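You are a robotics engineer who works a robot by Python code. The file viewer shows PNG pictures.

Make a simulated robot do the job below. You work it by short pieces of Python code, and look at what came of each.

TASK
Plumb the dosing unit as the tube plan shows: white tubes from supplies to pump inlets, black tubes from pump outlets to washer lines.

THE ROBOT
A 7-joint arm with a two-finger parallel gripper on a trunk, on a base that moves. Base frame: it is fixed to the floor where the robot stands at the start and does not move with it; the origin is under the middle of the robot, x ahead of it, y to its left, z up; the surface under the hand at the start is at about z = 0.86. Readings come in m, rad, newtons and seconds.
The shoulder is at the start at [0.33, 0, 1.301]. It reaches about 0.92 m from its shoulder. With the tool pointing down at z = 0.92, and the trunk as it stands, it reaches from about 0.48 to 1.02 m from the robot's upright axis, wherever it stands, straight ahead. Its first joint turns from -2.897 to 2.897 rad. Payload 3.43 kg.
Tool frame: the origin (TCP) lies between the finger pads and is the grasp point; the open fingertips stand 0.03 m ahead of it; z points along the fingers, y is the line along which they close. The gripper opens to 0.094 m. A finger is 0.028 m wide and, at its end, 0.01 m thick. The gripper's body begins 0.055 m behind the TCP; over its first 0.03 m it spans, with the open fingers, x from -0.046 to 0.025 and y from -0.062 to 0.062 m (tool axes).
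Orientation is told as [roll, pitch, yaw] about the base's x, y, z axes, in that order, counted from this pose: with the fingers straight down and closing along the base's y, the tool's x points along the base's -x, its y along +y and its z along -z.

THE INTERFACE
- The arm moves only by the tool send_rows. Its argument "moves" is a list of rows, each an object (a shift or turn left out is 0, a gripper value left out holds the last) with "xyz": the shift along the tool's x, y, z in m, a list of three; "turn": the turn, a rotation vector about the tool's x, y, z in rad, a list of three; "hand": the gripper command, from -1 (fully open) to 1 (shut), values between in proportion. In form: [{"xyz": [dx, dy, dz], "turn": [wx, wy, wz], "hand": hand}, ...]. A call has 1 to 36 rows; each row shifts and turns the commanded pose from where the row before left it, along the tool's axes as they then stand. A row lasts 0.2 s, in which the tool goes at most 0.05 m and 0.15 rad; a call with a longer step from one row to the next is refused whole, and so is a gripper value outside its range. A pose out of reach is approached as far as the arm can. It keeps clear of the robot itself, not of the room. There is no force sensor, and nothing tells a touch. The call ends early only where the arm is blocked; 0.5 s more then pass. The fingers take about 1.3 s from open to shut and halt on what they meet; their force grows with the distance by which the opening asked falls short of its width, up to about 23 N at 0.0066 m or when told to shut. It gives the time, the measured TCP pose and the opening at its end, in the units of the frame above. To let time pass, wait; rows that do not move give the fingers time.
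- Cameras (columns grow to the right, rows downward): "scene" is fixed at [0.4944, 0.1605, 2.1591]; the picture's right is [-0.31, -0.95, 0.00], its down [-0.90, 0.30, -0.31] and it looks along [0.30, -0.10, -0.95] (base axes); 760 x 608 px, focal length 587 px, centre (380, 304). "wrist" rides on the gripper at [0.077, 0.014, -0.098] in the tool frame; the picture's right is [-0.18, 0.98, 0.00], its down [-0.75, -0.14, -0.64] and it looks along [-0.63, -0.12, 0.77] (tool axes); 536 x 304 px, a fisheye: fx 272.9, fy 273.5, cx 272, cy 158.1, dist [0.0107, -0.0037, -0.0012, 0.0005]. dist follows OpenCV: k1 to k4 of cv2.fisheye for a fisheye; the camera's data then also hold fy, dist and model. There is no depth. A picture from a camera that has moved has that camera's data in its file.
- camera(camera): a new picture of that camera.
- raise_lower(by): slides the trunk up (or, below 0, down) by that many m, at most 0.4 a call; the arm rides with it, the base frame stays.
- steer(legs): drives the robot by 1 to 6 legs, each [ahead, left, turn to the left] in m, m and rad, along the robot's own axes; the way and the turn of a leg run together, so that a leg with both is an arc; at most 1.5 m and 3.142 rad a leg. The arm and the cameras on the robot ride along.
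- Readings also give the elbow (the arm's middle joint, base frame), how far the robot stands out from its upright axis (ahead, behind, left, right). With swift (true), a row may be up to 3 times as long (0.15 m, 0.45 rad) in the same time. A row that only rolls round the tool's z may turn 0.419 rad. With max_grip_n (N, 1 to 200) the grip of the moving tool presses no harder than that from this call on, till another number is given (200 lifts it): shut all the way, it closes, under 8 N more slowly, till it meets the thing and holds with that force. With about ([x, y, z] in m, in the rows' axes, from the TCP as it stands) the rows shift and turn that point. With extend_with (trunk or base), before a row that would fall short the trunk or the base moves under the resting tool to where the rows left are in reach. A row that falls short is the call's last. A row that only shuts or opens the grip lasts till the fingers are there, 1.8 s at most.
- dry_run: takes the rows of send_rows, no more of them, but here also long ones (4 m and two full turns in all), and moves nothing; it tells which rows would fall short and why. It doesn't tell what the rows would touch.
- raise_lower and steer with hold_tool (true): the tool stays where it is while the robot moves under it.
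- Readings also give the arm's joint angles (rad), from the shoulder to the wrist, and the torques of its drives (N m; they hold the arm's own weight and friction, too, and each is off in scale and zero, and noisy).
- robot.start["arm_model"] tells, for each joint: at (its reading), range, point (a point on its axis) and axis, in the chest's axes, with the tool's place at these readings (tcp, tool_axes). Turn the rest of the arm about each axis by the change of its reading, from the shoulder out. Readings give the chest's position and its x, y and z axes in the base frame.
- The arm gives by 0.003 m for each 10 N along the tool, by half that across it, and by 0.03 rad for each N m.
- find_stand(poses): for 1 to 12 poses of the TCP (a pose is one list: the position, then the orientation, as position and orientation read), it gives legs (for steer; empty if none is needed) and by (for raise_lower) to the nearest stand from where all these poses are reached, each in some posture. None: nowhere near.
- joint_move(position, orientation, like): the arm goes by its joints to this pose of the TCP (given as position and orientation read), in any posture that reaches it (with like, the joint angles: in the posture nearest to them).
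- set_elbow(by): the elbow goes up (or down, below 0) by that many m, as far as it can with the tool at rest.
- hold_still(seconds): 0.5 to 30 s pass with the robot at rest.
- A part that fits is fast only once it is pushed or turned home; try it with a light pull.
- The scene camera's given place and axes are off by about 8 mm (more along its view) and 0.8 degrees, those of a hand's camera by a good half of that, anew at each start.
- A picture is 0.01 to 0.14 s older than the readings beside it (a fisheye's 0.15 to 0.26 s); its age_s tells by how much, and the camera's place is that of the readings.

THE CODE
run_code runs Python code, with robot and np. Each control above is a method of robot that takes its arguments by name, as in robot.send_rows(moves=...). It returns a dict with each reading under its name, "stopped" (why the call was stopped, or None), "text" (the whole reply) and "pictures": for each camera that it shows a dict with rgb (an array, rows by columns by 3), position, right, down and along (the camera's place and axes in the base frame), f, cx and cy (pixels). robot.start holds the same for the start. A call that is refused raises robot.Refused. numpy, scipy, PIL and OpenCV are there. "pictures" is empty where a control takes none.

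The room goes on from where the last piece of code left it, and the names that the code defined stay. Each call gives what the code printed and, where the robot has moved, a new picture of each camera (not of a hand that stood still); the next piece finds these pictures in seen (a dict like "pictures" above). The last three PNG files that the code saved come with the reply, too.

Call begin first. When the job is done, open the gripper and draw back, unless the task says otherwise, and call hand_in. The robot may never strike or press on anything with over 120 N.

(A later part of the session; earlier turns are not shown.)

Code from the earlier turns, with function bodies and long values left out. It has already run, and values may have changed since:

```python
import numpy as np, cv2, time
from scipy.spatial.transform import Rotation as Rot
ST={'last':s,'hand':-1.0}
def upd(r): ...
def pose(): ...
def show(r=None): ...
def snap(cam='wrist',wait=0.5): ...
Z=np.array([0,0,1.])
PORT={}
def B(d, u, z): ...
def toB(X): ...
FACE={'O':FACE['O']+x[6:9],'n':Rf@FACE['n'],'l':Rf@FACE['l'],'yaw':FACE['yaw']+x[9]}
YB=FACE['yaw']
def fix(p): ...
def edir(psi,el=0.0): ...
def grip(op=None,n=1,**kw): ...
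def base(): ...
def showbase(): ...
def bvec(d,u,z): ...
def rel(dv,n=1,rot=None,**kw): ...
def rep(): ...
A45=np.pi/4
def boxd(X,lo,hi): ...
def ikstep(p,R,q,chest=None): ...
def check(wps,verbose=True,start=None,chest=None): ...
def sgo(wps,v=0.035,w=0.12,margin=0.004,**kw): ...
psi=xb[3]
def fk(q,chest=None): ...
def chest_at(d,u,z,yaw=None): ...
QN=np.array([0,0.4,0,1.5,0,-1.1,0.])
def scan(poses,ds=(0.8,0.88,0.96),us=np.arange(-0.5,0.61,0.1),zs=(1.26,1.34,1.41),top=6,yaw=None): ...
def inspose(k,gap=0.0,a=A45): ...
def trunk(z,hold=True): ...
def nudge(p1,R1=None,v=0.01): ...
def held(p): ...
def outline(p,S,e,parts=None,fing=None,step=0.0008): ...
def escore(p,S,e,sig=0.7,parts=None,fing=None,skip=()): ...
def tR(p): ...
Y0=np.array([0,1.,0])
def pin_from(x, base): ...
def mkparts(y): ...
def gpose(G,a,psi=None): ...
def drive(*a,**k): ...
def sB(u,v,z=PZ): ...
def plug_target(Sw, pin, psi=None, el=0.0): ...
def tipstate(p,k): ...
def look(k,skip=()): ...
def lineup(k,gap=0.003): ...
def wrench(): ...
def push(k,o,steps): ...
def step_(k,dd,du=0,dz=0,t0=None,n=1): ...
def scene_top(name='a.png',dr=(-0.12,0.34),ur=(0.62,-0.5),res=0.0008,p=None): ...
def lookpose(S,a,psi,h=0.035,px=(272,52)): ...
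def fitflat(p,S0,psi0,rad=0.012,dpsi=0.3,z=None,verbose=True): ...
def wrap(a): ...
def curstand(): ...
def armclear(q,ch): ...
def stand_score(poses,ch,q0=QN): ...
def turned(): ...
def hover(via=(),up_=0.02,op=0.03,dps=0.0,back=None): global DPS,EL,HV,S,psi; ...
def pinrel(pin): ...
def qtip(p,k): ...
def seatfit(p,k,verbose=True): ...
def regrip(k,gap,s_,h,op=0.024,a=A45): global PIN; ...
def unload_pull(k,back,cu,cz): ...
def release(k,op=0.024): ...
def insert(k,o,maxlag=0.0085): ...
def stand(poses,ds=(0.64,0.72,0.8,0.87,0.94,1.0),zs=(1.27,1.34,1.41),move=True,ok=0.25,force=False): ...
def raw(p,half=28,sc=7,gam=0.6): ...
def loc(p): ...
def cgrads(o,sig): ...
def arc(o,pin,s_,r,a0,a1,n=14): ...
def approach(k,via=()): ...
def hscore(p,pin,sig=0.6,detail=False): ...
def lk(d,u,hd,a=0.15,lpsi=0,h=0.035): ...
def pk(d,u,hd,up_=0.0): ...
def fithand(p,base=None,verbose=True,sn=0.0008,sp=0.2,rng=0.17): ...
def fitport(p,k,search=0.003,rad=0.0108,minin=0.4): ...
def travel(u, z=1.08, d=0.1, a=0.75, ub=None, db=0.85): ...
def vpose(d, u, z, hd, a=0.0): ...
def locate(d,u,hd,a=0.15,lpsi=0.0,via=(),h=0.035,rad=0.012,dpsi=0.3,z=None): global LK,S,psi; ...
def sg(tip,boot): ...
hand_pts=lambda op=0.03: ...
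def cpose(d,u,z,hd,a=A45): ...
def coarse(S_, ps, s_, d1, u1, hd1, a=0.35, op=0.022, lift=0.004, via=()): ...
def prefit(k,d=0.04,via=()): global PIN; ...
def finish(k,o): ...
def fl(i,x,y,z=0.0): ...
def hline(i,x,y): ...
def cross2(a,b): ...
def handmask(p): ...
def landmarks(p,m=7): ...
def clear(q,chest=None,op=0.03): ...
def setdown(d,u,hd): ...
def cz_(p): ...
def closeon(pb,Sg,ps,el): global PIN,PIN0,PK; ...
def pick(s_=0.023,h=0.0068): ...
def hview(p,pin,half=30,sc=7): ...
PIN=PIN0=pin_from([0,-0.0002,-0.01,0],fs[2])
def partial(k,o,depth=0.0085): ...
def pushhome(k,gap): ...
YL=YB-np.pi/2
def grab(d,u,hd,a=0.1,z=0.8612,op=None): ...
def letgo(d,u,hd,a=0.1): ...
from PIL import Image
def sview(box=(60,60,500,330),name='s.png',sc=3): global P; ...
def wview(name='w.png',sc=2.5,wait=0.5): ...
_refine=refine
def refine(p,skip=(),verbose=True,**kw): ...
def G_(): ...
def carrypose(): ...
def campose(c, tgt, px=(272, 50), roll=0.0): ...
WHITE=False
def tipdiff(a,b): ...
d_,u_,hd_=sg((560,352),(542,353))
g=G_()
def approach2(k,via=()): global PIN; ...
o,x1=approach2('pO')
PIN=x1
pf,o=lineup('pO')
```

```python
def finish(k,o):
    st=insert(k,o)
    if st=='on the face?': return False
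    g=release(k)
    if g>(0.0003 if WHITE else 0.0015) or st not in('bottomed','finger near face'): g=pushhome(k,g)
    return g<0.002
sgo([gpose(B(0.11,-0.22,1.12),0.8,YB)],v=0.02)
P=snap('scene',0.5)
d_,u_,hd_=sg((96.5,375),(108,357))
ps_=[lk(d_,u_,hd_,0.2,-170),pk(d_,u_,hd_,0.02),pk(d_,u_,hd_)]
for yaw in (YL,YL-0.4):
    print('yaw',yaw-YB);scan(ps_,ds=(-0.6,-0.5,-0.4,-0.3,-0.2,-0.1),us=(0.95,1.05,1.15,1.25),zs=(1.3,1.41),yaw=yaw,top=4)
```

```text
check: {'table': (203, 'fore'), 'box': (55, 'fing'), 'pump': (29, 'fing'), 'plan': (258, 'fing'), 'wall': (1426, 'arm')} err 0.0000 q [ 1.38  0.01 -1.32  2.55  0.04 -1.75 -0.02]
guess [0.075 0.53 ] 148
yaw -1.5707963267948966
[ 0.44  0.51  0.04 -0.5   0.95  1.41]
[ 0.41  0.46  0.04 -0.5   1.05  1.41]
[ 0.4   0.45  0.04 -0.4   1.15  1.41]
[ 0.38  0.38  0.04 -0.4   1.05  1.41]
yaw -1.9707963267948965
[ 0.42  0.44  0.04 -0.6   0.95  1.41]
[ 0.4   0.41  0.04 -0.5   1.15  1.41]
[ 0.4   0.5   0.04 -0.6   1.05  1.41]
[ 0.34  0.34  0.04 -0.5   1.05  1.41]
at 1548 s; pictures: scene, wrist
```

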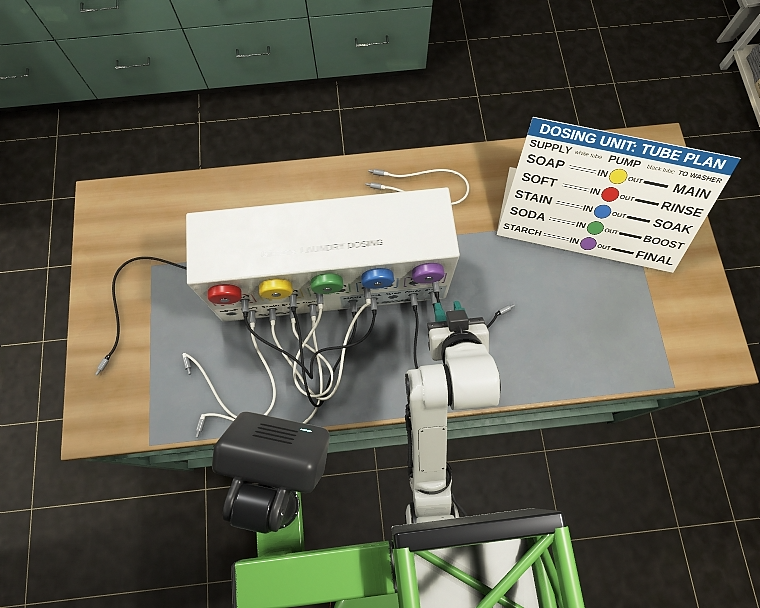

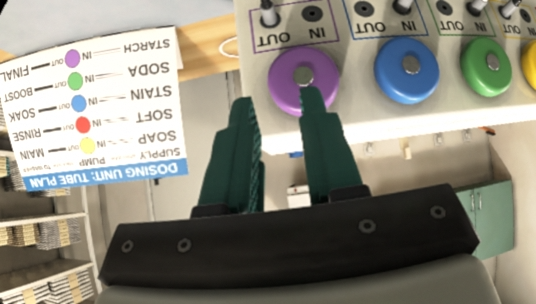

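```python
sgo([gpose(B(0.10,-0.40,1.2),1.0,YB-0.3)],v=0.03)
sgo([carrypose()],v=0.04)
show()
def to_left():
    for d,u in ((0.85,0.82),(0.66,0.99),(0.3,1.0),(-0.1,1.02),(-0.1,1.08)):
        drive(d,u,hold=False,yaw=YB if d==0.85 else None)
    drive(-0.1,1.08,hold=False,yaw=YL)
to_left()
drive(-0.33,1.08,hold=False);print(G_())
```

```text
check: {'table': (206, 'elbow'), 'box': (90, 'fing'), 'pump': (70, 'fing'), 'plan': (232, 'fing'), 'wall': (1471, 'arm')} err 0.0000 q [ 1.47  0.33 -1.06  2.48  0.25 -1.61  0.19]
check: {'table': (224, 'elbow'), 'box': (179, 'fing'), 'pump': (196, 'fing'), 'plan': (237, 'fing'), 'wall': (1602, 'arm')} err 0.0000 q [ 1.29  0.92 -0.63  2.28  0.2  -1.11  0.49]
t 1552.2 pos [0.6846, -0.3296, 1.5859] ori [-3.141, -1.288, 2.451] open 0.0239 stop None 
  q [1.306, 0.934, -0.646, 2.292, 0.201, -1.114, 0.51] elbow [0.4149, -0.2024, 1.2115] tau [-1.54, 18.22, 4.27, 3.5, -0.53, 0.9, 0.07]
base [ 0.2451  1.1208 -0.225 ] in B [0.8412 0.8226] rel yaw -0.025 chest [0.5116 0.8156 1.4075] out [0.764, 0.45, 0.333, 0.41] None
base [ 0.4547  1.2523 -0.224 ] in B [0.662  0.9932] rel yaw -0.024 chest [0.3301 0.9869 1.4077] out [0.764, 0.45, 0.322, 0.409] None
base [ 0.8142  1.1891 -0.218 ] in B [0.2971 1.0029] rel yaw -0.018 chest [-0.0333  0.9953  1.4076] out [0.763, 0.45, 0.318, 0.409] None
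base [ 1.2026  1.1266 -0.217 ] in B [-0.0959  1.019 ] rel yaw -0.017 chest [-0.4287  1.0135  1.4074] out [0.764, 0.45, 0.321, 0.41] None
base [ 1.2193  1.1857 -0.217 ] in B [-0.1005  1.0802] rel yaw -0.017 chest [-0.4324  1.0751  1.4079] out [0.764, 0.45, 0.308, 0.41] None
base [ 1.2196  1.1822 -1.785 ] in B [-0.1015  1.0769] rel yaw -1.585 chest [-0.0985  0.75    1.407 ] out [0.764, 0.45, 0.33, 0.409] None
base [ 1.4501  1.1453 -1.784 ] in B [-0.3348  1.0866] rel yaw -1.584 chest [-0.3274  0.7535  1.4069] out [0.764, 0.45, 0.327, 0.41] None
[0.0651 0.3397 1.5829]
at 1576 s; pictures: scene, wrist
```

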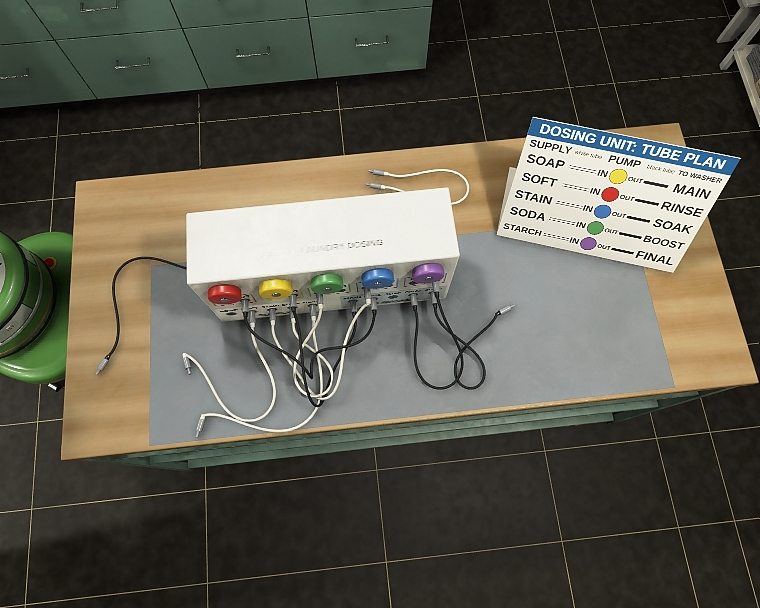

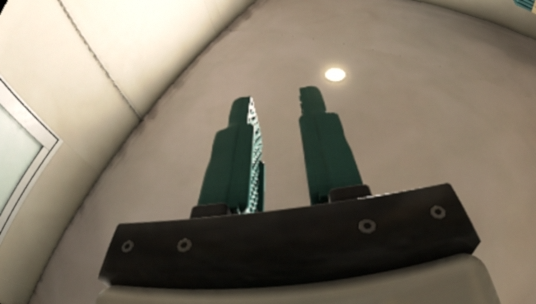

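```python
drive(-0.42,1.06,hold=False,yaw=YL)
print(G_())
wps=[gpose(B(0.02,0.42,1.3),1.2,YL-0.8),gpose(B(0.05,0.5,1.05),0.5,YL-1.2)]
sgo(wps,v=0.035);show()
WHITE=False;grip(0.03)
check([lk(0.075,0.53,-212,0.2,-180),pk(0.075,0.53,-212,0.02),pk(0.075,0.53,-212)])
```

```text
base [ 1.5281  1.0981 -1.773 ] in B [-0.4206  1.0559] rel yaw -1.573 chest [-0.4165  0.7256  1.4071] out [0.764, 0.45, 0.32, 0.409] None
[-0.0303  0.3073  1.5828]
check: {'table': (159, 'elbow'), 'box': (183, 'fing'), 'pump': (209, 'fing'), 'plan': (812, 'fing'), 'wall': (600, 'arm')} err 0.0000 q [ 1.65  0.35 -0.84  2.03  0.06 -1.8   0.45]
t 1581.2 pos [0.9589, 0.6489, 1.0784] ori [-0.004, -0.498, -2.969] open 0.0239 stop None 
  q [1.613, 0.346, -0.789, 2.025, 0.054, -1.81, 0.428] elbow [1.3039, 0.7856, 1.0675] tau [-1.12, 13.77, 2.25, 8.28, -0.86, 0.37, 0.08]
check: {'table': (31, 'cam'), 'box': (93, 'fore'), 'pump': (157, 'fore'), 'plan': (757, 'fore'), 'wall': (604, 'arm')} err 0.0000 q [ 1.41  0.26 -0.85  1.32 -0.59 -1.49  1.6 ]
at 1582 s; pictures: scene, wrist
```

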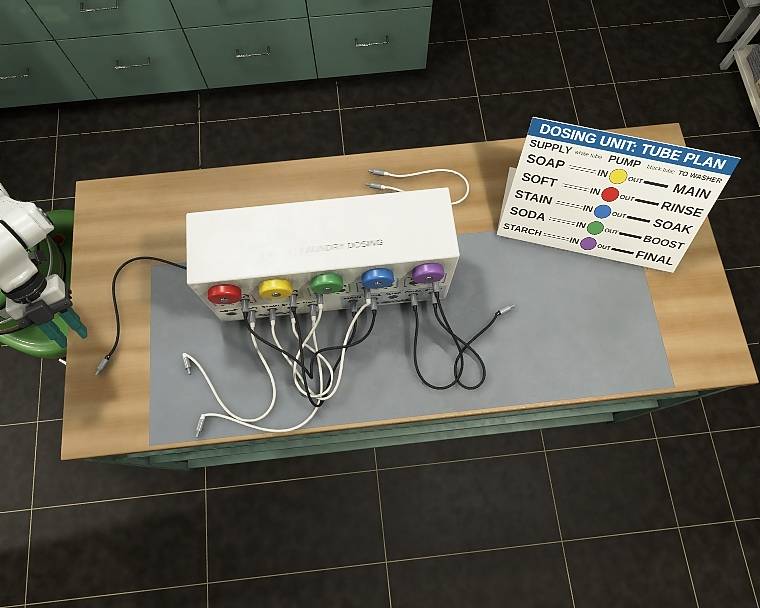

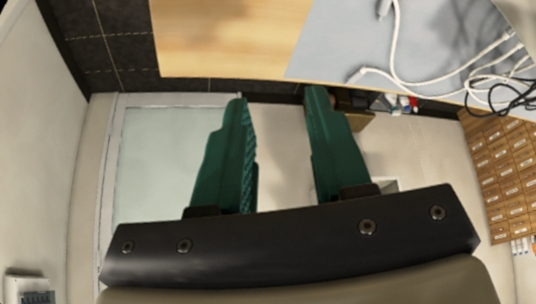

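```python
def refine(p,skip=(),verbose=True,**kw):
    c=toB(p['position'])
    if c[0]<0.02 or p['along']@FACE['n']<-0.05:
        fix(p);p['det']={};return p
    return _refine(p,skip=skip,verbose=verbose,**kw)
print(FACE['n'],bvec(1,0,0))
locate(0.075,0.53,-212,a=0.2,lpsi=-185)
hover(back=bvec(0,0,0.015));show()
```

```text
[ 0.98   -0.1992  0.    ] [-0.98    0.1992  0.    ]
check: {'table': (85, 'fing'), 'box': (157, 'fore'), 'pump': (184, 'fore'), 'plan': (831, 'fore'), 'wall': (605, 'arm')} err 0.0000 q [ 1.54  0.39 -0.71  1.52  0.11 -1.68  0.83]
plug at [ 82.3 532.1 867.5] heading rel 147.8 deg score 3.39
check: {'table': (51, 'cam'), 'box': (93, 'fore'), 'pump': (150, 'fore'), 'plan': (757, 'fore'), 'wall': (617, 'arm')} err 0.0000 q [ 1.4   0.27 -0.83  1.36 -0.59 -1.53  1.56]
joint fit: shift [-0.3  0.3  0.4] z 867.8 dpsi -0.6 el 0.5 lat -1.1 score 7.14
t 1586.9 pos [0.957, 0.6631, 0.9139] ori [0.001, -0.787, 2.377] open 0.0297 stop None 
  q [1.414, 0.267, -0.836, 1.365, -0.592, -1.524, 1.56] elbow [1.3358, 0.7537, 1.0566] tau [-1.43, 13.45, 1.92, 8.98, -1.25, -0.16, 0.11]
at 1587 s; pictures: scene, wrist, a.png
```

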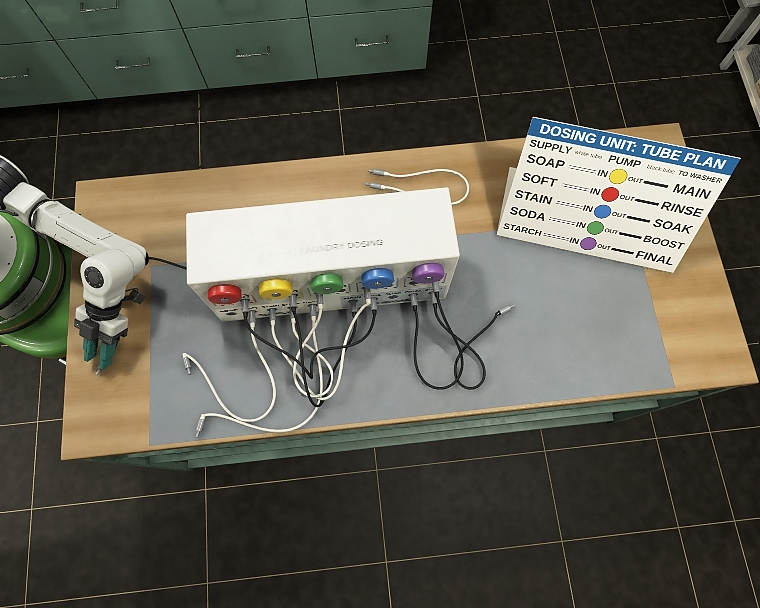

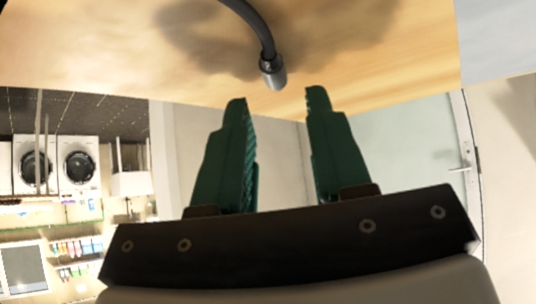

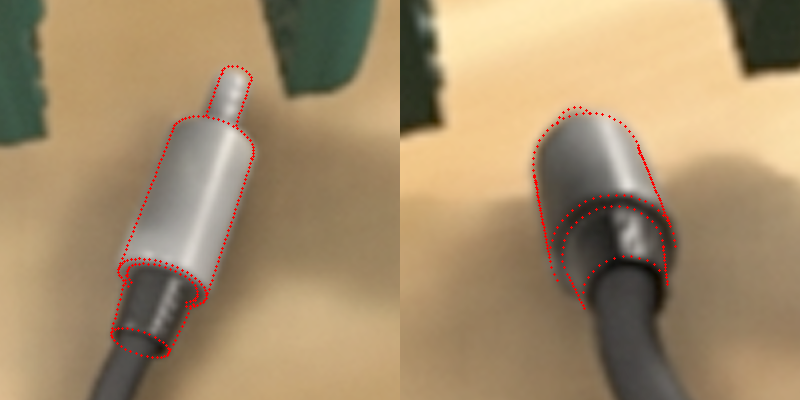

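```python
pick()
Image.fromarray(hview(PK,PIN)).save('a.png')
g=G_()
sgo([gpose(B(g[0]-0.005,g[1]-0.005,g[2]+0.04),A45,psi)],v=0.01)
sgo([gpose(B(0.04,0.48,1.05),0.8,YL-1.7),gpose(B(0.02,0.43,1.22),1.1,YL-1.2),gpose(B(0.0,0.39,1.42),1.5,YL-0.8)],v=0.02,w=0.08)
def carrypose(z=1.58):
    b=base();f=edir(b[2]);l=np.cross(Z,f)
    return gpose(np.r_[b[:2],z]+0.75*f-0.39*l,1.85,b[2]-0.5)
sgo([carrypose(1.69)],v=0.02,w=0.08)
print(G_());show()
```

```text
corner err mm: along 0.6 side 0.7 up 0.1 tries 2
opening 0.0122 | shoulder ahead of corner 22.4, axis above corner 6.7 mm, pitch -0.1
in hand: dy -0.09 dn 1.21 mm dpitch 0.0 dyaw 0.5 deg, scores [6.  5.4 2.1 5.6] | shoulder ahead of corner 22.4, axis above corner 7.9 mm, pitch -0.1
check: {'table': (49, 'cam'), 'box': (88, 'fore'), 'pump': (148, 'fore'), 'plan': (752, 'fore'), 'wall': (632, 'arm')} err 0.0000 q [ 1.39  0.27 -0.82  1.41 -0.59 -1.58  1.55]
check: {'table': (90, 'cam'), 'box': (88, 'fore'), 'pump': (152, 'fore'), 'plan': (752, 'fore'), 'wall': (626, 'arm')} err 0.0000 q [ 1.46  0.66 -0.79  2.48  0.02 -1.48  0.45]
check: {'table': (224, 'elbow'), 'box': (304, 'fore'), 'pump': (350, 'cam'), 'plan': (830, 'fing'), 'wall': (637, 'arm')} err 0.0000 q [ 1.28  1.24 -0.57  2.15  0.34 -1.23  0.59]
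[-0.0297  0.3066  1.6891]
t 1604.4 pos [1.0135, 0.4629, 1.6915] ori [-3.134, -1.293, 0.867] open 0.0122 stop None 
  q [1.29, 1.236, -0.572, 2.157, 0.342, -1.216, 0.592] elbow [1.1022, 0.7279, 1.3168] tau [-1.52, 19.8, 4.97, 1.92, -0.55, 0.88, 0.13]
at 1605 s; pictures: scene, wrist, a.png
```

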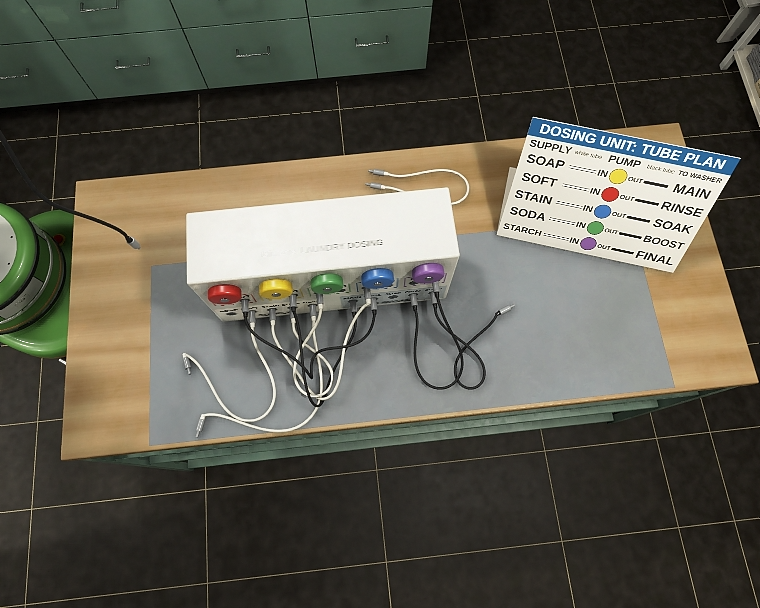

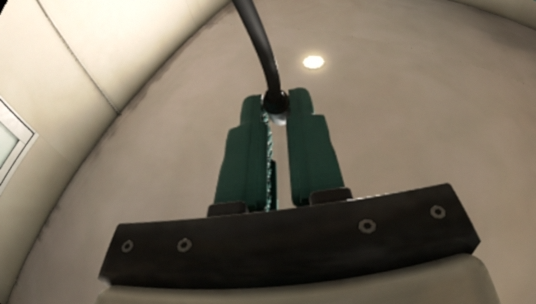

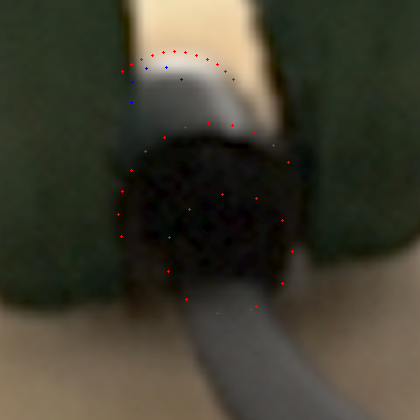

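```python
def to_front():
    drive(-0.1,1.08,hold=False)
    drive(-0.1,1.08,hold=False,yaw=YB+0.01)
    for d,u in ((-0.1,1.02),(0.3,1.0),(0.66,0.99),(0.85,0.82)):
        drive(d,u,hold=False)
to_front()
drive(0.85,-0.03,hold=False,yaw=YB)
upd(robot.hold_still(seconds=6))
sgo([gpose(B(0.11,-0.50,1.55),1.75,YB-0.5),gpose(B(0.11,-0.53,1.38),1.45,YB-0.45)],v=0.015,w=0.06)
upd(robot.hold_still(seconds=3))
sview((250,150,760,500));show()
```

```text
base [ 1.2173  1.1866 -1.771 ] in B [-0.0984  1.0807] rel yaw -1.571 chest [-0.0986  0.7496  1.4093] out [0.762, 0.45, 0.32, 0.421] None
base [ 1.2161  1.1835 -0.189 ] in B [-0.0978  1.0774] rel yaw 0.011 chest [-0.4301  1.0817  1.4088] out [0.762, 0.45, 0.329, 0.421] None
base [ 1.2053  1.13   -0.188 ] in B [-0.0979  1.0229] rel yaw 0.012 chest [-0.4325  1.025   1.4092] out [0.762, 0.45, 0.325, 0.421] None
base [ 0.8142  1.1836 -0.188 ] in B [0.296  0.9975] rel yaw 0.012 chest [-0.0336  1.004   1.41  ] out [0.762, 0.45, 0.333, 0.421] None
base [ 0.4566  1.2478 -0.182 ] in B [0.6593 0.9892] rel yaw 0.018 chest [0.3299 0.9959 1.4096] out [0.762, 0.45, 0.329, 0.421] None
base [ 0.2415  1.1204 -0.177 ] in B [0.8447 0.8215] rel yaw 0.023 chest [0.5162 0.8278 1.4086] out [0.763, 0.45, 0.329, 0.421] None
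base [ 0.0606  0.2926 -0.21  ] in B [ 0.8571 -0.0257] rel yaw -0.010 chest [ 0.5281 -0.0253  1.4079] out [0.762, 0.45, 0.329, 0.421] None
check: {'table': (312, 'elbow'), 'box': (343, 'cam'), 'pump': (351, 'cam'), 'plan': (306, 'fing'), 'wall': (1613, 'arm')} err 0.0000 q [ 1.56  0.77 -0.77  2.07  0.6  -1.05  0.19]
t 1647.3 pos [0.6753, -0.3379, 1.3917] ori [0.004, -1.451, -0.648] open 0.0125 stop None 
  q [1.56, 0.771, -0.77, 2.068, 0.597, -1.038, 0.183] elbow [0.3509, -0.0528, 1.1622] tau [-1.49, 19.01, 5.36, 6.24, -0.6, 0.99, 0.13]
at 1647 s; pictures: scene, wrist, s.png
```

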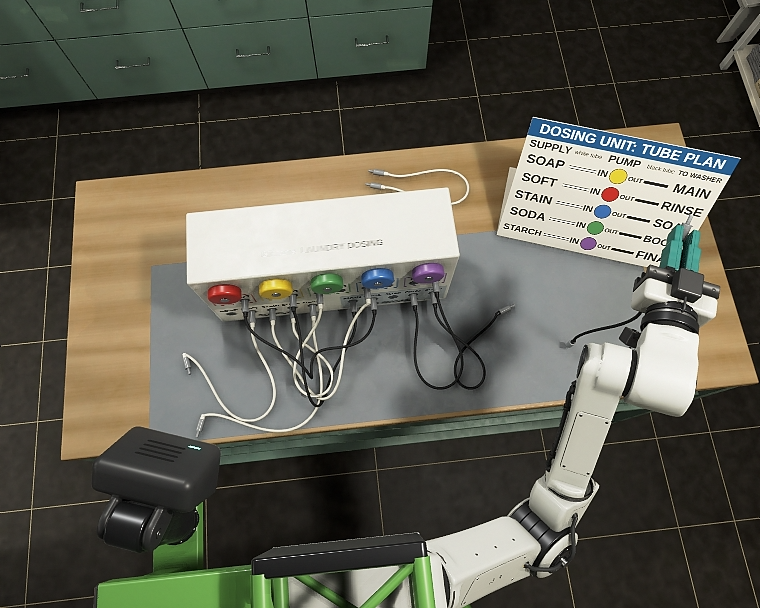

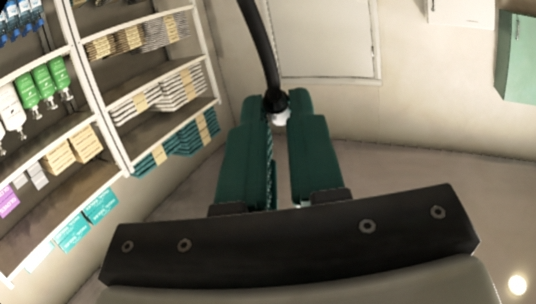

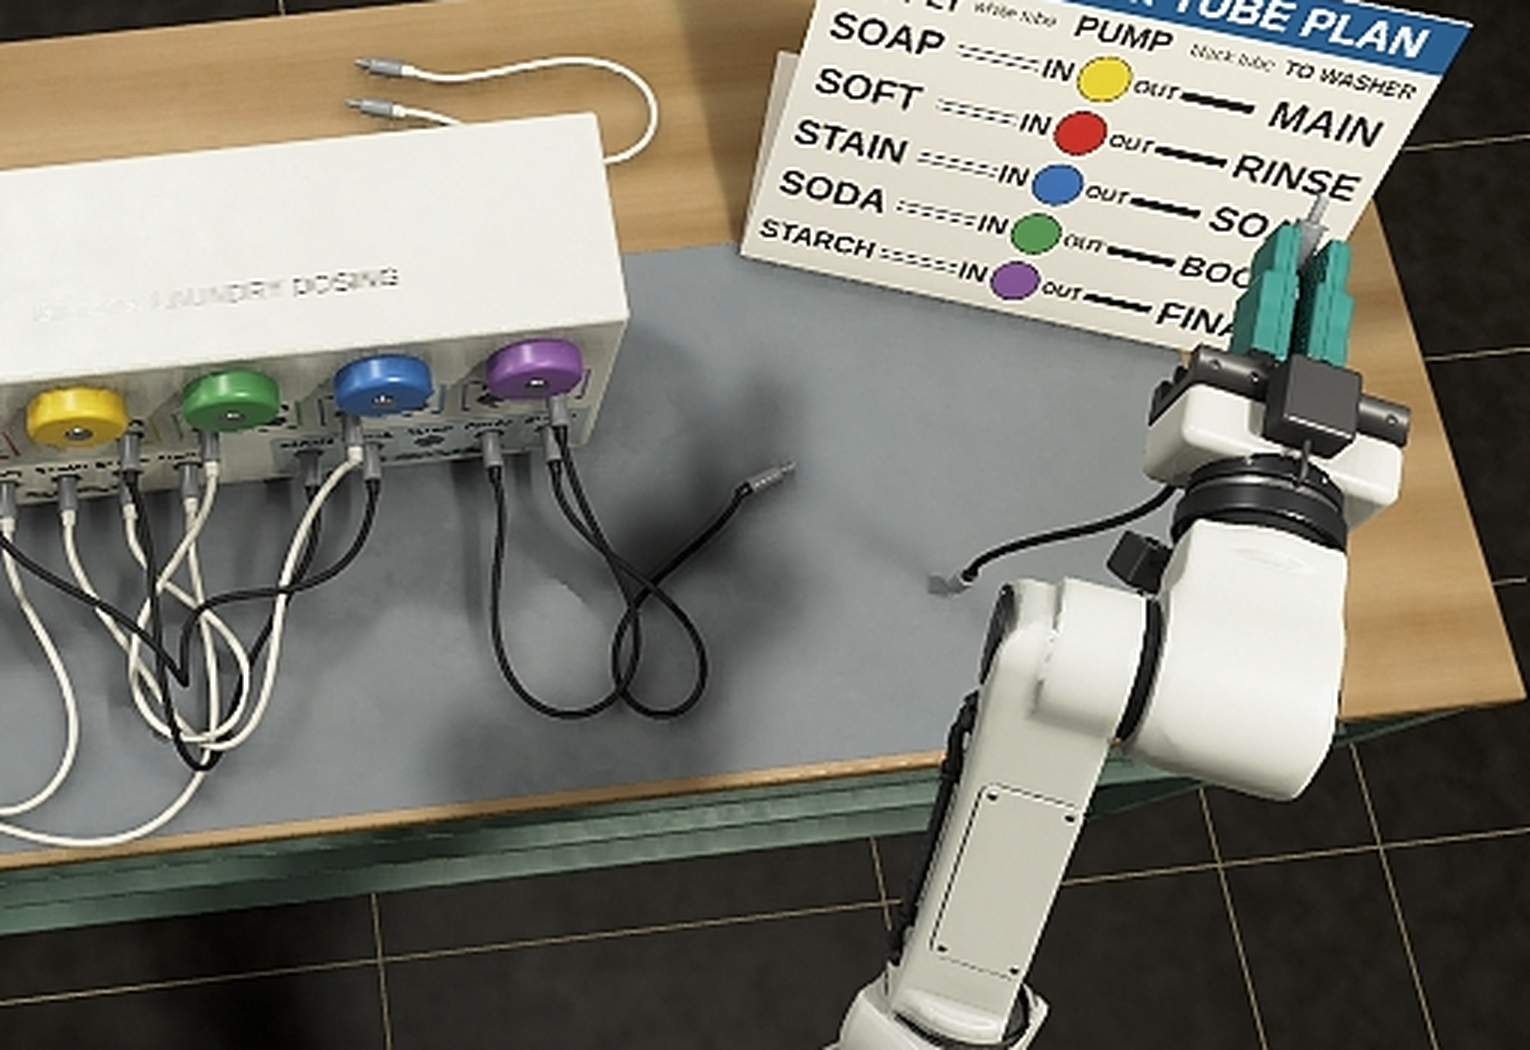

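```python
sgo([gpose(B(0.12,-0.51,1.34),1.35,YB-0.4),gpose(B(0.13,-0.44,1.305),1.25,YB-0.3)],v=0.012,w=0.06)
drive(0.85,0.10)
sgo([gpose(B(0.14,-0.34,1.25),1.05,YB-0.2),gpose(B(0.14,-0.25,1.16),0.85,YB-0.1),gpose(B(0.11,-0.16,1.06),0.78,YB)],v=0.012,w=0.06)
sview((250,150,760,500));show()
```

```text
check: {'table': (301, 'elbow'), 'box': (262, 'fing'), 'pump': (279, 'fing'), 'plan': (289, 'fing'), 'wall': (1577, 'arm')} err 0.0000 q [ 1.67  0.64 -0.89  2.3   0.71 -1.29  0.13]
base [ 0.0928  0.4167 -0.209 ] in B [0.8503 0.1023] rel yaw -0.009 chest [0.5205 0.1002 1.4085] out [0.741, 0.449, 0.296, 0.562] None
check: {'table': (224, 'cam'), 'box': (90, 'fing'), 'pump': (64, 'fing'), 'plan': (296, 'fing'), 'wall': (1320, 'arm')} err 0.0000 q [ 1.84  0.26 -1.35  2.25  0.54 -1.52 -0.21]
t 1661.5 pos [0.7566, 0.0138, 1.0861] ori [0.004, -0.779, -0.205] open 0.0125 stop None 
  q [1.822, 0.257, -1.335, 2.251, 0.529, -1.527, -0.209] elbow [0.4034, 0.2419, 1.0517] tau [-1.51, 7.01, 2.59, 8.46, -0.4, 0.62, 0.14]
at 1662 s; pictures: scene, wrist, s.png
```

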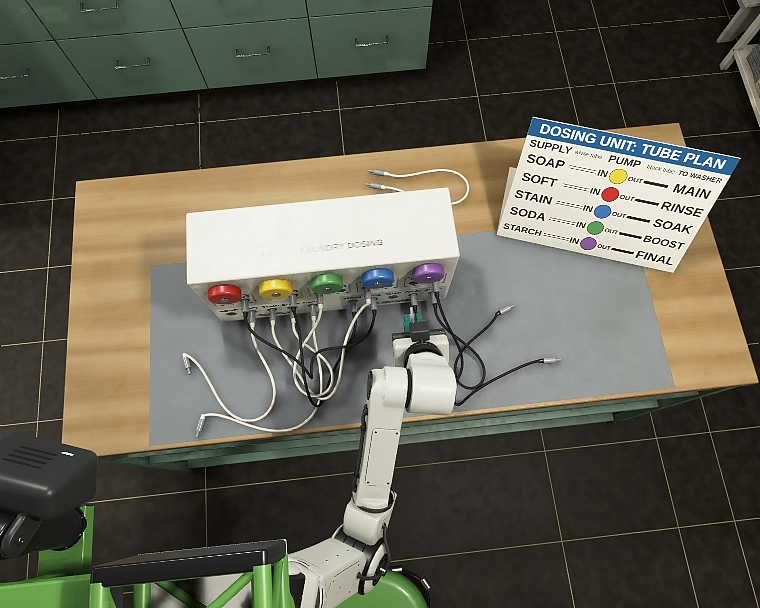

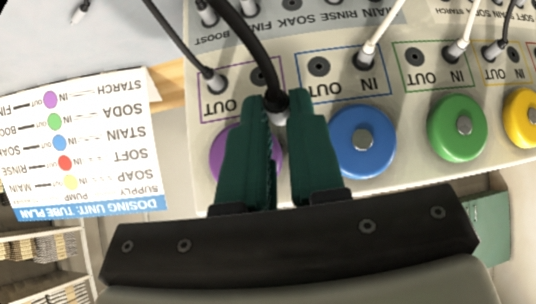

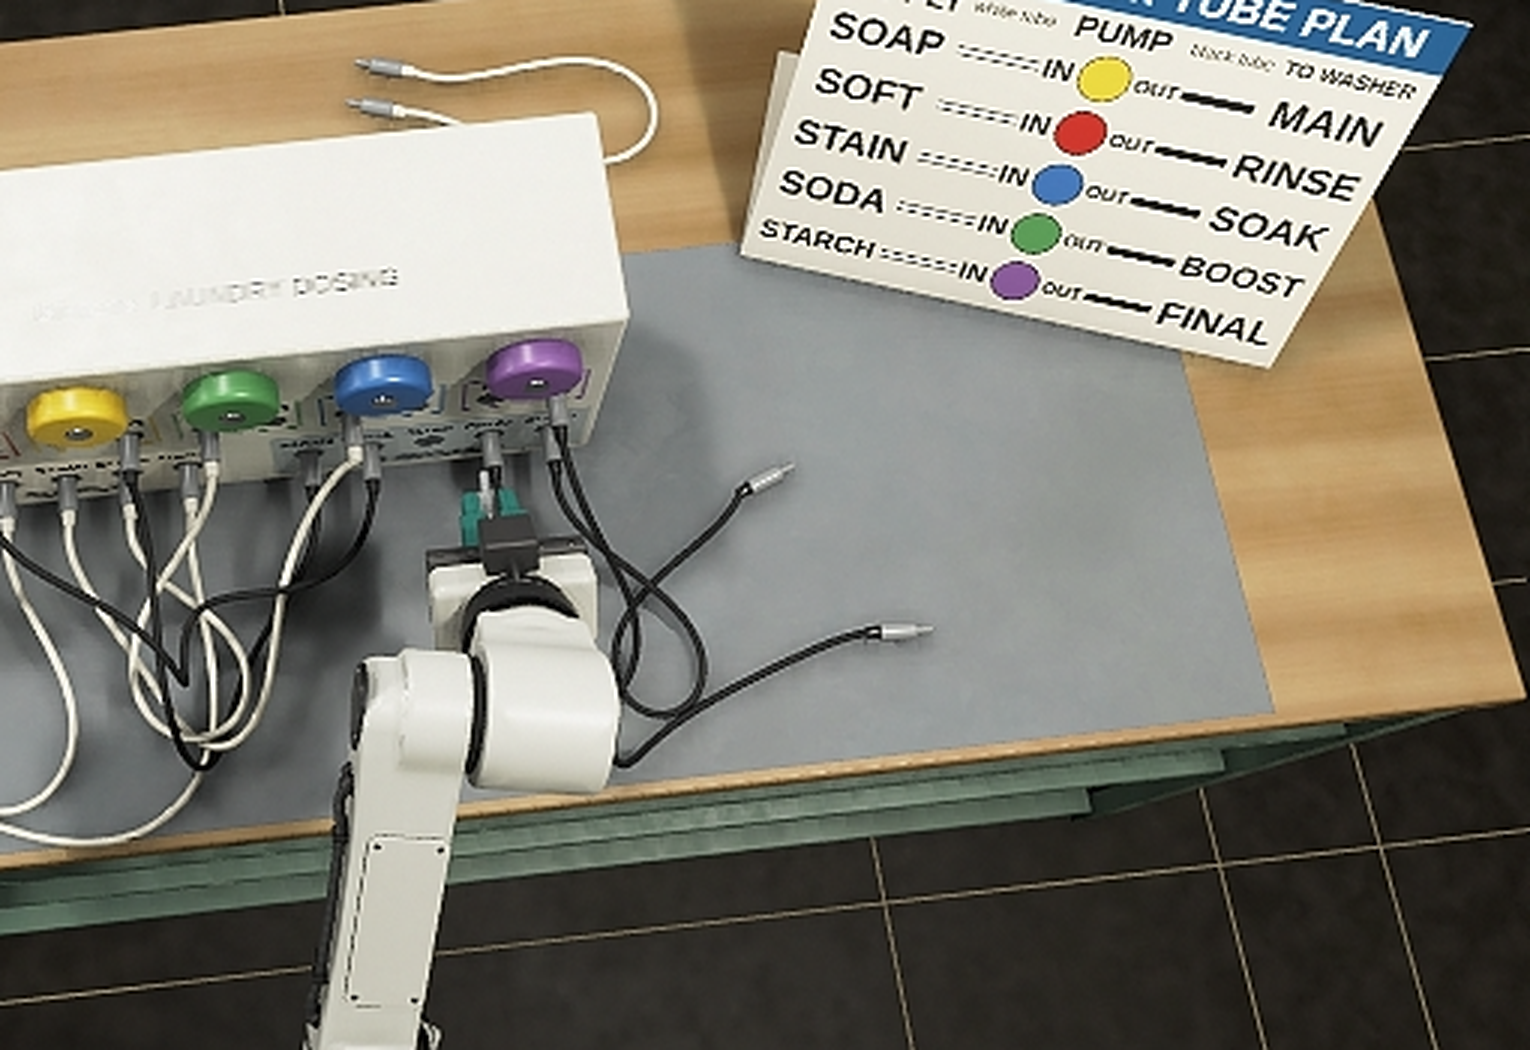

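```python
ROLL=0.0
def plug_target(Sw,pin,psi=None,el=0.0):
    psi=YB if psi is None else psi
    e=pin['e'];y=Y0-e*(e@Y0);y/=np.linalg.norm(y);Ft=np.stack([e,y,np.cross(e,y)],1)
    ew=edir(psi,el);yw=np.cross(Z,edir(psi));yw=Rot.from_rotvec(ew*ROLL).apply(yw);Fw=np.stack([ew,yw,np.cross(ew,yw)],1)
    R=Fw@Ft.T;return np.array(Sw)-R@pin['S'],R
H,rr,names=hand_pts()
for n in sorted(set(names)):
    i=[j for j,m in enumerate(names) if m==n];print(n,H[i].min(0).round(3),H[i].max(0).round(3),rr[i].max())
ROLL=0.2
pp,Rp=plug_target(B(0,*PORT['SOAK']),PIN);print(toB(pp+Rp@np.array([0,0.062,-0.06])),toB(pp+Rp@np.array([0,-0.062,-0.06])))
drive(0.85,-0.05)
o,x1=approach2('SOAK',via=[gpose(B(0.10,-0.145,1.0),0.78,YB)]);show()
```

```text
body [-0.025 -0.062 -0.108] [ 0.025  0.062 -0.055] 0.0
cam [ 0.084  0.012 -0.11 ] [ 0.084  0.012 -0.11 ] 0.02
fing [-0.014 -0.025  0.03 ] [0.014 0.025 0.03 ] 0.0
fing2 [-0.014 -0.033  0.   ] [0.014 0.033 0.   ] 0.0
flange [ 0.     0.    -0.135] [ 0.     0.    -0.135] 0.04
motor [-0.046 -0.022 -0.097] [-0.046  0.022 -0.06 ] 0.0
wrist [ 0.     0.    -0.205] [ 0.    0.   -0.17] 0.052
[ 0.0757 -0.0871  0.9943] [ 0.0769 -0.2087  0.9697]
base [ 0.0624  0.2694 -0.211 ] in B [ 0.8507 -0.0481] rel yaw -0.011 chest [ 0.5205 -0.051   1.4104] out [0.763, 0.45, 0.328, 0.32] None
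check: {'table': (133, 'cam'), 'box': (42, 'fing'), 'pump': (50, 'fing2'), 'plan': (307, 'fing'), 'wall': (1221, 'arm')} err 0.0000 q [ 1.77 -0.35 -1.33  2.12  0.18 -1.41 -0.45]
in hand: dy -0.23 dn -0.34 mm dpitch 2.1 dyaw -0.1 deg, scores [3.2 5.  4.2 7.2] | shoulder ahead of corner 22.7, axis above corner 7.4 mm, pitch 2.0
check: {'table': (86, 'cam'), 'box': (26, 'fing'), 'pump': (44, 'motor'), 'plan': (296, 'body'), 'wall': (1257, 'arm')} err 0.0000 q [ 1.8  -0.31 -1.37  1.95  0.2  -1.29 -0.45]
  SOAK tip gap 11.3 du -1.60 dz -1.34 mm; axis yaw -0.1 pitch 0.1 deg; finger gap 27.5
  SOAK tip gap 2.2 du 0.45 dz -0.07 mm; axis yaw -0.1 pitch 0.1 deg; finger gap 18.4
  ports used 9 corr [ 0.   0.3  0.2 -0.1  0.2  0.3]
in hand: dy 0.02 dn -0.03 mm dpitch 1.9 dyaw -0.5 deg, scores [6.9 4.8 3.7 8.4] | shoulder ahead of corner 22.7, axis above corner 7.8 mm, pitch 1.8
tip diff 0.2
t 1670.9 pos [0.83, 0.0195, 0.9407] ori [0.274, -0.732, -0.397] open 0.0125 stop None 
  q [1.836, -0.291, -1.424, 1.932, 0.199, -1.279, -0.424] elbow [0.4644, 0.2715, 1.0545] tau [-1.45, -4.29, -2.69, 9.32, -0.16, 0.41, 0.12]
at 1671 s; pictures: scene, wrist, b.png
```

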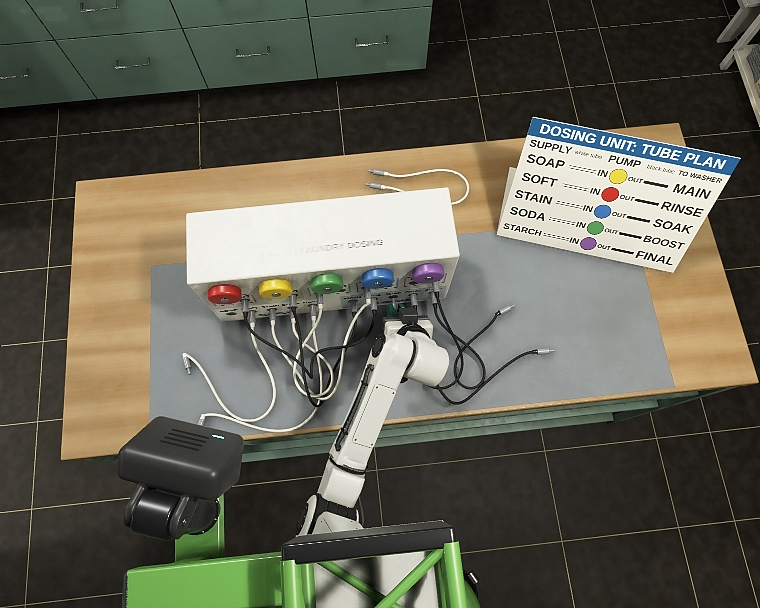

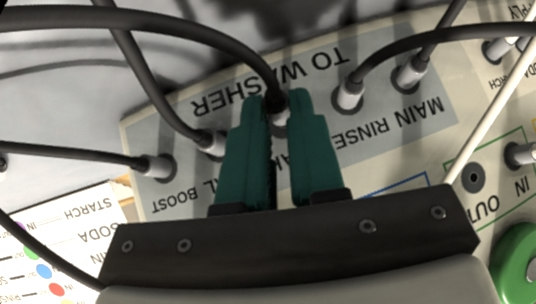

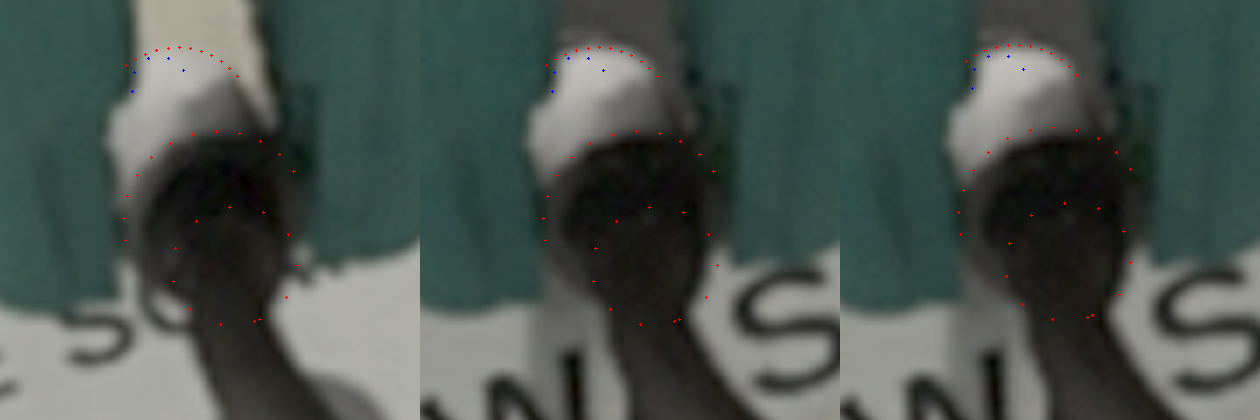

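```python
st=insert('SOAK',o)
if st!='on the face?': g=release('SOAK')
show()
```

```text
SOAK cmd/real: 2.5/2.4(-0N) 5.0/3.7(2N) 7.5/5.2(5N) 10.0/8.0(4N) 11.5/8.7(7N) 13.0/9.5(11N) 14.5/10.4(14N) 16.0/10.9(16N) 17.5/13.3(12N) 19.0/14.8(14N) 20.5/14.9(20N) 22.0/15.5(22N) | du -0.1 dz -0.0 finger gap 0.4 finger near face
unloaded depth 15.7, pulled depth 15.6, pull 5 N
SOAK shoulder -0.6 mm from the face, yaw -0.6 pitch 0.4 score 4.19
t 1689.1 pos [0.8028, 0.0244, 0.9917] ori [0.273, -0.732, -0.397] open 0.0246 stop None 
  q [1.765, -0.323, -1.347, 2.122, 0.176, -1.447, -0.414] elbow [0.4622, 0.2899, 1.0561] tau [-1.42, -2.85, -2.8, 8.78, -0.09, 0.43, 0.13]
at 1689 s; pictures: scene, wrist, a.png
```

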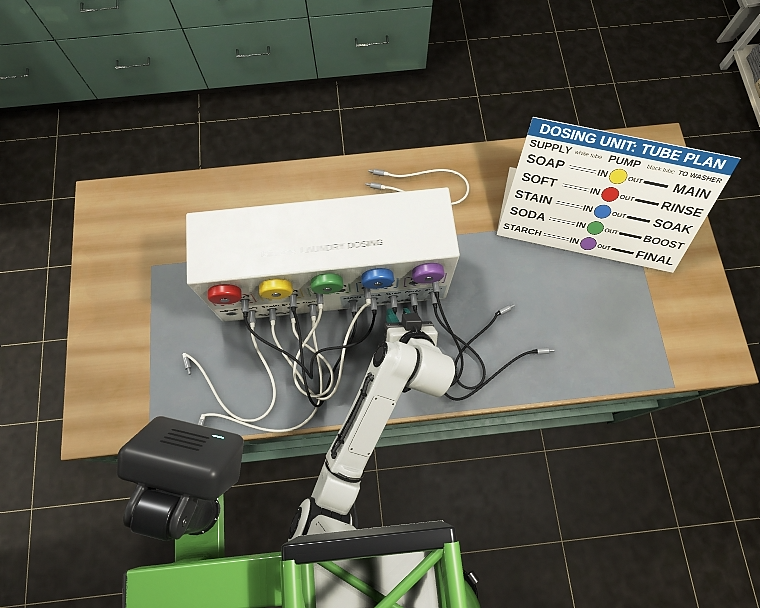

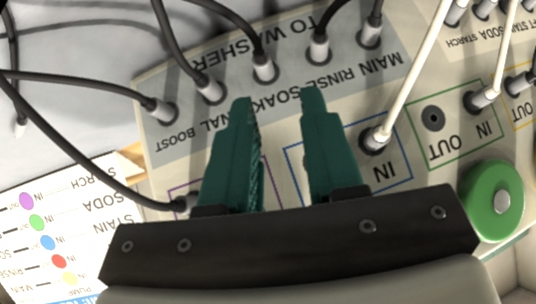

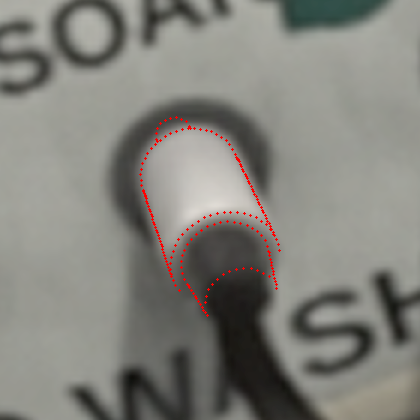

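```python
ROLL=0.0
sgo([gpose(B(0.09,-0.145,1.06),0.75,YB)],v=0.02)
sgo([gpose(B(0.11,-0.38,1.07),0.5,YB-0.5)],v=0.03)
drive(0.85,-0.15)
P=snap('scene',0.5)
d_,u_,hd_=sg((555,351),(537,351))
locate(d_,u_,hd_,a=0.25,lpsi=-50)
hover(back=bvec(0,0,0.015));show()
```

```text
check: {'table': (159, 'cam'), 'box': (51, 'fing'), 'pump': (34, 'fing'), 'plan': (311, 'fing'), 'wall': (1262, 'arm')} err 0.0001 q [ 1.76 -0.21 -1.54  2.36  0.   -1.63 -0.31]
check: {'table': (168, 'elbow'), 'box': (69, 'fing'), 'pump': (43, 'fing'), 'plan': (225, 'fing'), 'wall': (1300, 'arm')} err 0.0058 q [ 2.86 -1.03 -1.74  1.87 -0.67 -1.57 -0.93]
base [ 0.0424  0.1707 -0.212 ] in B [ 0.8507 -0.1488] rel yaw -0.012 chest [ 0.5183 -0.1508  1.4104] out [0.77, 0.45, 0.321, 0.33] None
guess [ 0.149 -0.478] -97
check: {'table': (84, 'fing'), 'box': (103, 'fore'), 'pump': (89, 'fore'), 'plan': (190, 'fore'), 'wall': (1320, 'arm')} err 0.0000 q [ 2.86 -0.88 -1.53  1.53 -0.78 -1.29 -0.44]
plug at [ 148.1 -470.2  867.5] heading rel -93.4 deg score 3.06
check: {'table': (51, 'cam'), 'box': (45, 'fore'), 'pump': (23, 'fore'), 'plan': (196, 'fore'), 'wall': (1317, 'arm')} err 0.0000 q [ 2.47 -0.85 -1.22  1.42 -1.58 -0.65  1.06]
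joint fit: shift [-0.2  0.2  0.8] z 868.1 dpsi 0.9 el 1.0 lat 0.3 score 5.58
t 1702.4 pos [0.6719, -0.251, 0.9146] ori [0.001, -0.787, -1.831] open 0.0302 stop None 
  q [2.417, -0.747, -1.325, 1.435, -1.45, -0.775, 1.066] elbow [0.5988, 0.1908, 1.1333] tau [-1.4, -13.64, -6.56, 7.3, -0.97, 0.21, 0.07]
at 1702 s; pictures: scene, wrist, a.png
```

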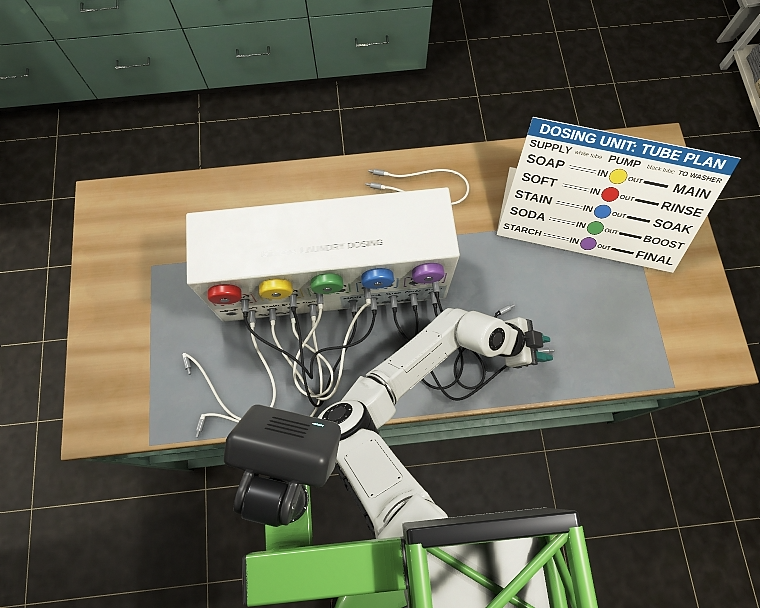

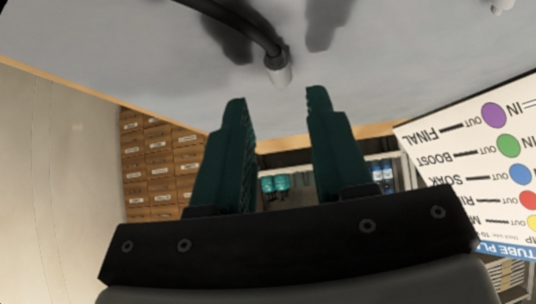

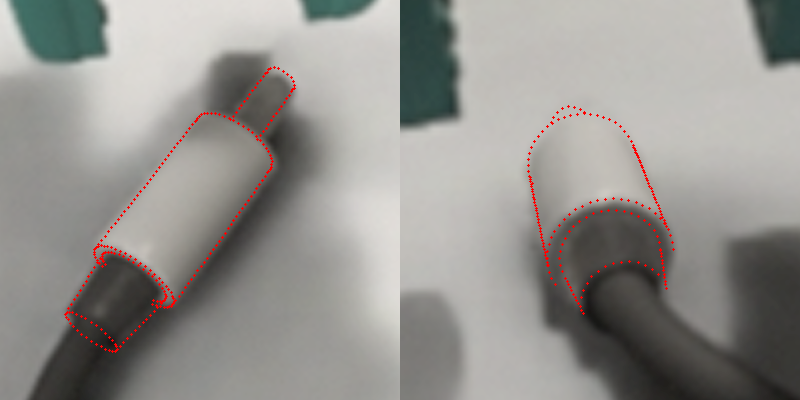

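```python
rel(bvec(0,0,0.02),n=2)
upd(robot.set_elbow(by=-0.15));show()
print({k:(int(v[0]*1000),v[1]) for k,v in clear(ST['last']['joint angles']).items()})
```

```text
t 1705.3 pos [0.6725, -0.2504, 0.9345] ori [0.0, -0.787, -1.831] open 0.0302 stop None 
  q [2.679, -0.152, -2.34, 1.539, -0.867, -1.422, 1.312] elbow [0.4517, 0.0966, 1.0464] tau [-1.87, -10.28, -0.65, 9.42, -1.26, 0.13, 0.06]
{'table': (72, 'cam'), 'box': (65, 'fore'), 'pump': (41, 'fore'), 'plan': (217, 'body'), 'wall': (1448, 'arm')}
at 1705 s; pictures: scene, wrist
```

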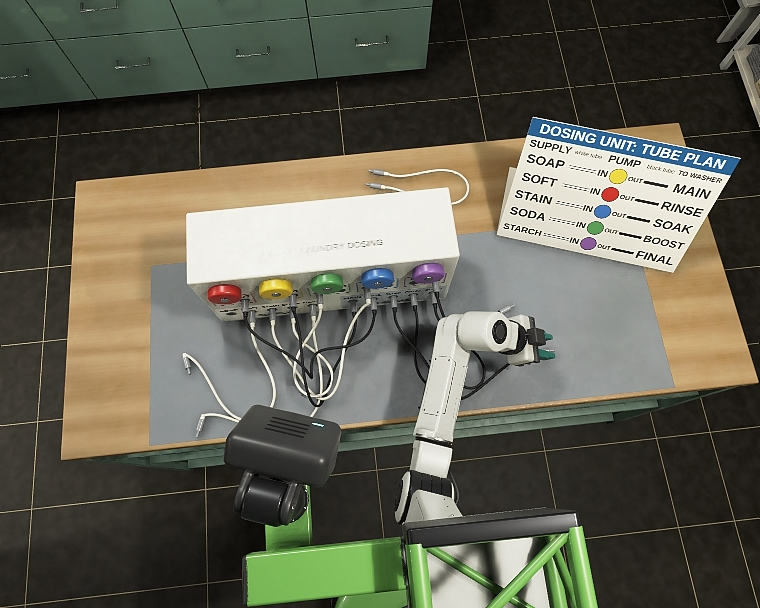

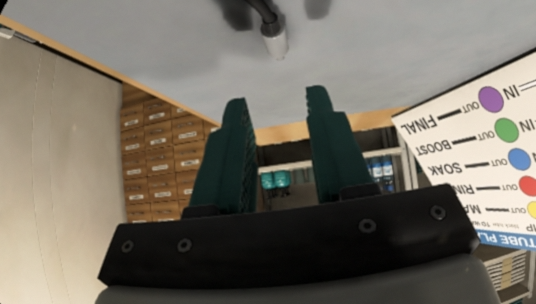

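```python
print(QN)
sgo([gpose(B(0.14,-0.46,1.05),0.6,YB-1.0)],v=0.03);show()
p,R=pose();q0=np.array(ST['last']['joint angles'])
for q1 in (0.9,1.2):
    qq=q0.copy();qq[2]+=qq[0]-q1;qq[0]=q1
    for _ in range(4): qq,e=ikstep(p,R,qq,None)
    dev=max(np.linalg.norm(fk(q0+(qq-q0)*t,None)[0]-p) for t in np.linspace(0,1,11))
    print(qq.round(2),e,'dev %.3f'%dev,min(min(v[0] for v in clear(q0+(qq-q0)*t).values()) for t in np.linspace(0,1,11)))
```

```text
[ 0.   0.4  0.   1.5  0.  -1.1  0. ]
check: {'table': (93, 'cam'), 'box': (72, 'fore'), 'pump': (48, 'fore'), 'plan': (218, 'body'), 'wall': (1440, 'arm')} err 0.0000 q [ 2.79 -0.33 -2.23  2.04 -0.47 -1.64  0.2 ]
t 1707.1 pos [0.6752, -0.2711, 1.0779] ori [-0.003, -0.601, -1.2] open 0.0302 stop None 
  q [2.683, -0.442, -2.047, 2.026, -0.543, -1.583, 0.086] elbow [0.5436, 0.112, 1.0791] tau [-1.27, -11.92, -3.99, 7.94, -0.62, 0.43, 0.11]
[ 0.91  0.19 -0.56  2.08 -0.26 -1.75  0.55] 2.6510937402873746e-06 dev 0.132 0.1219238093276698
[ 1.23  0.24 -0.93  2.09 -0.2  -1.77  0.63] 1.334764371778511e-05 dev 0.116 0.12374115650290893
at 1707 s; pictures: scene, wrist
```

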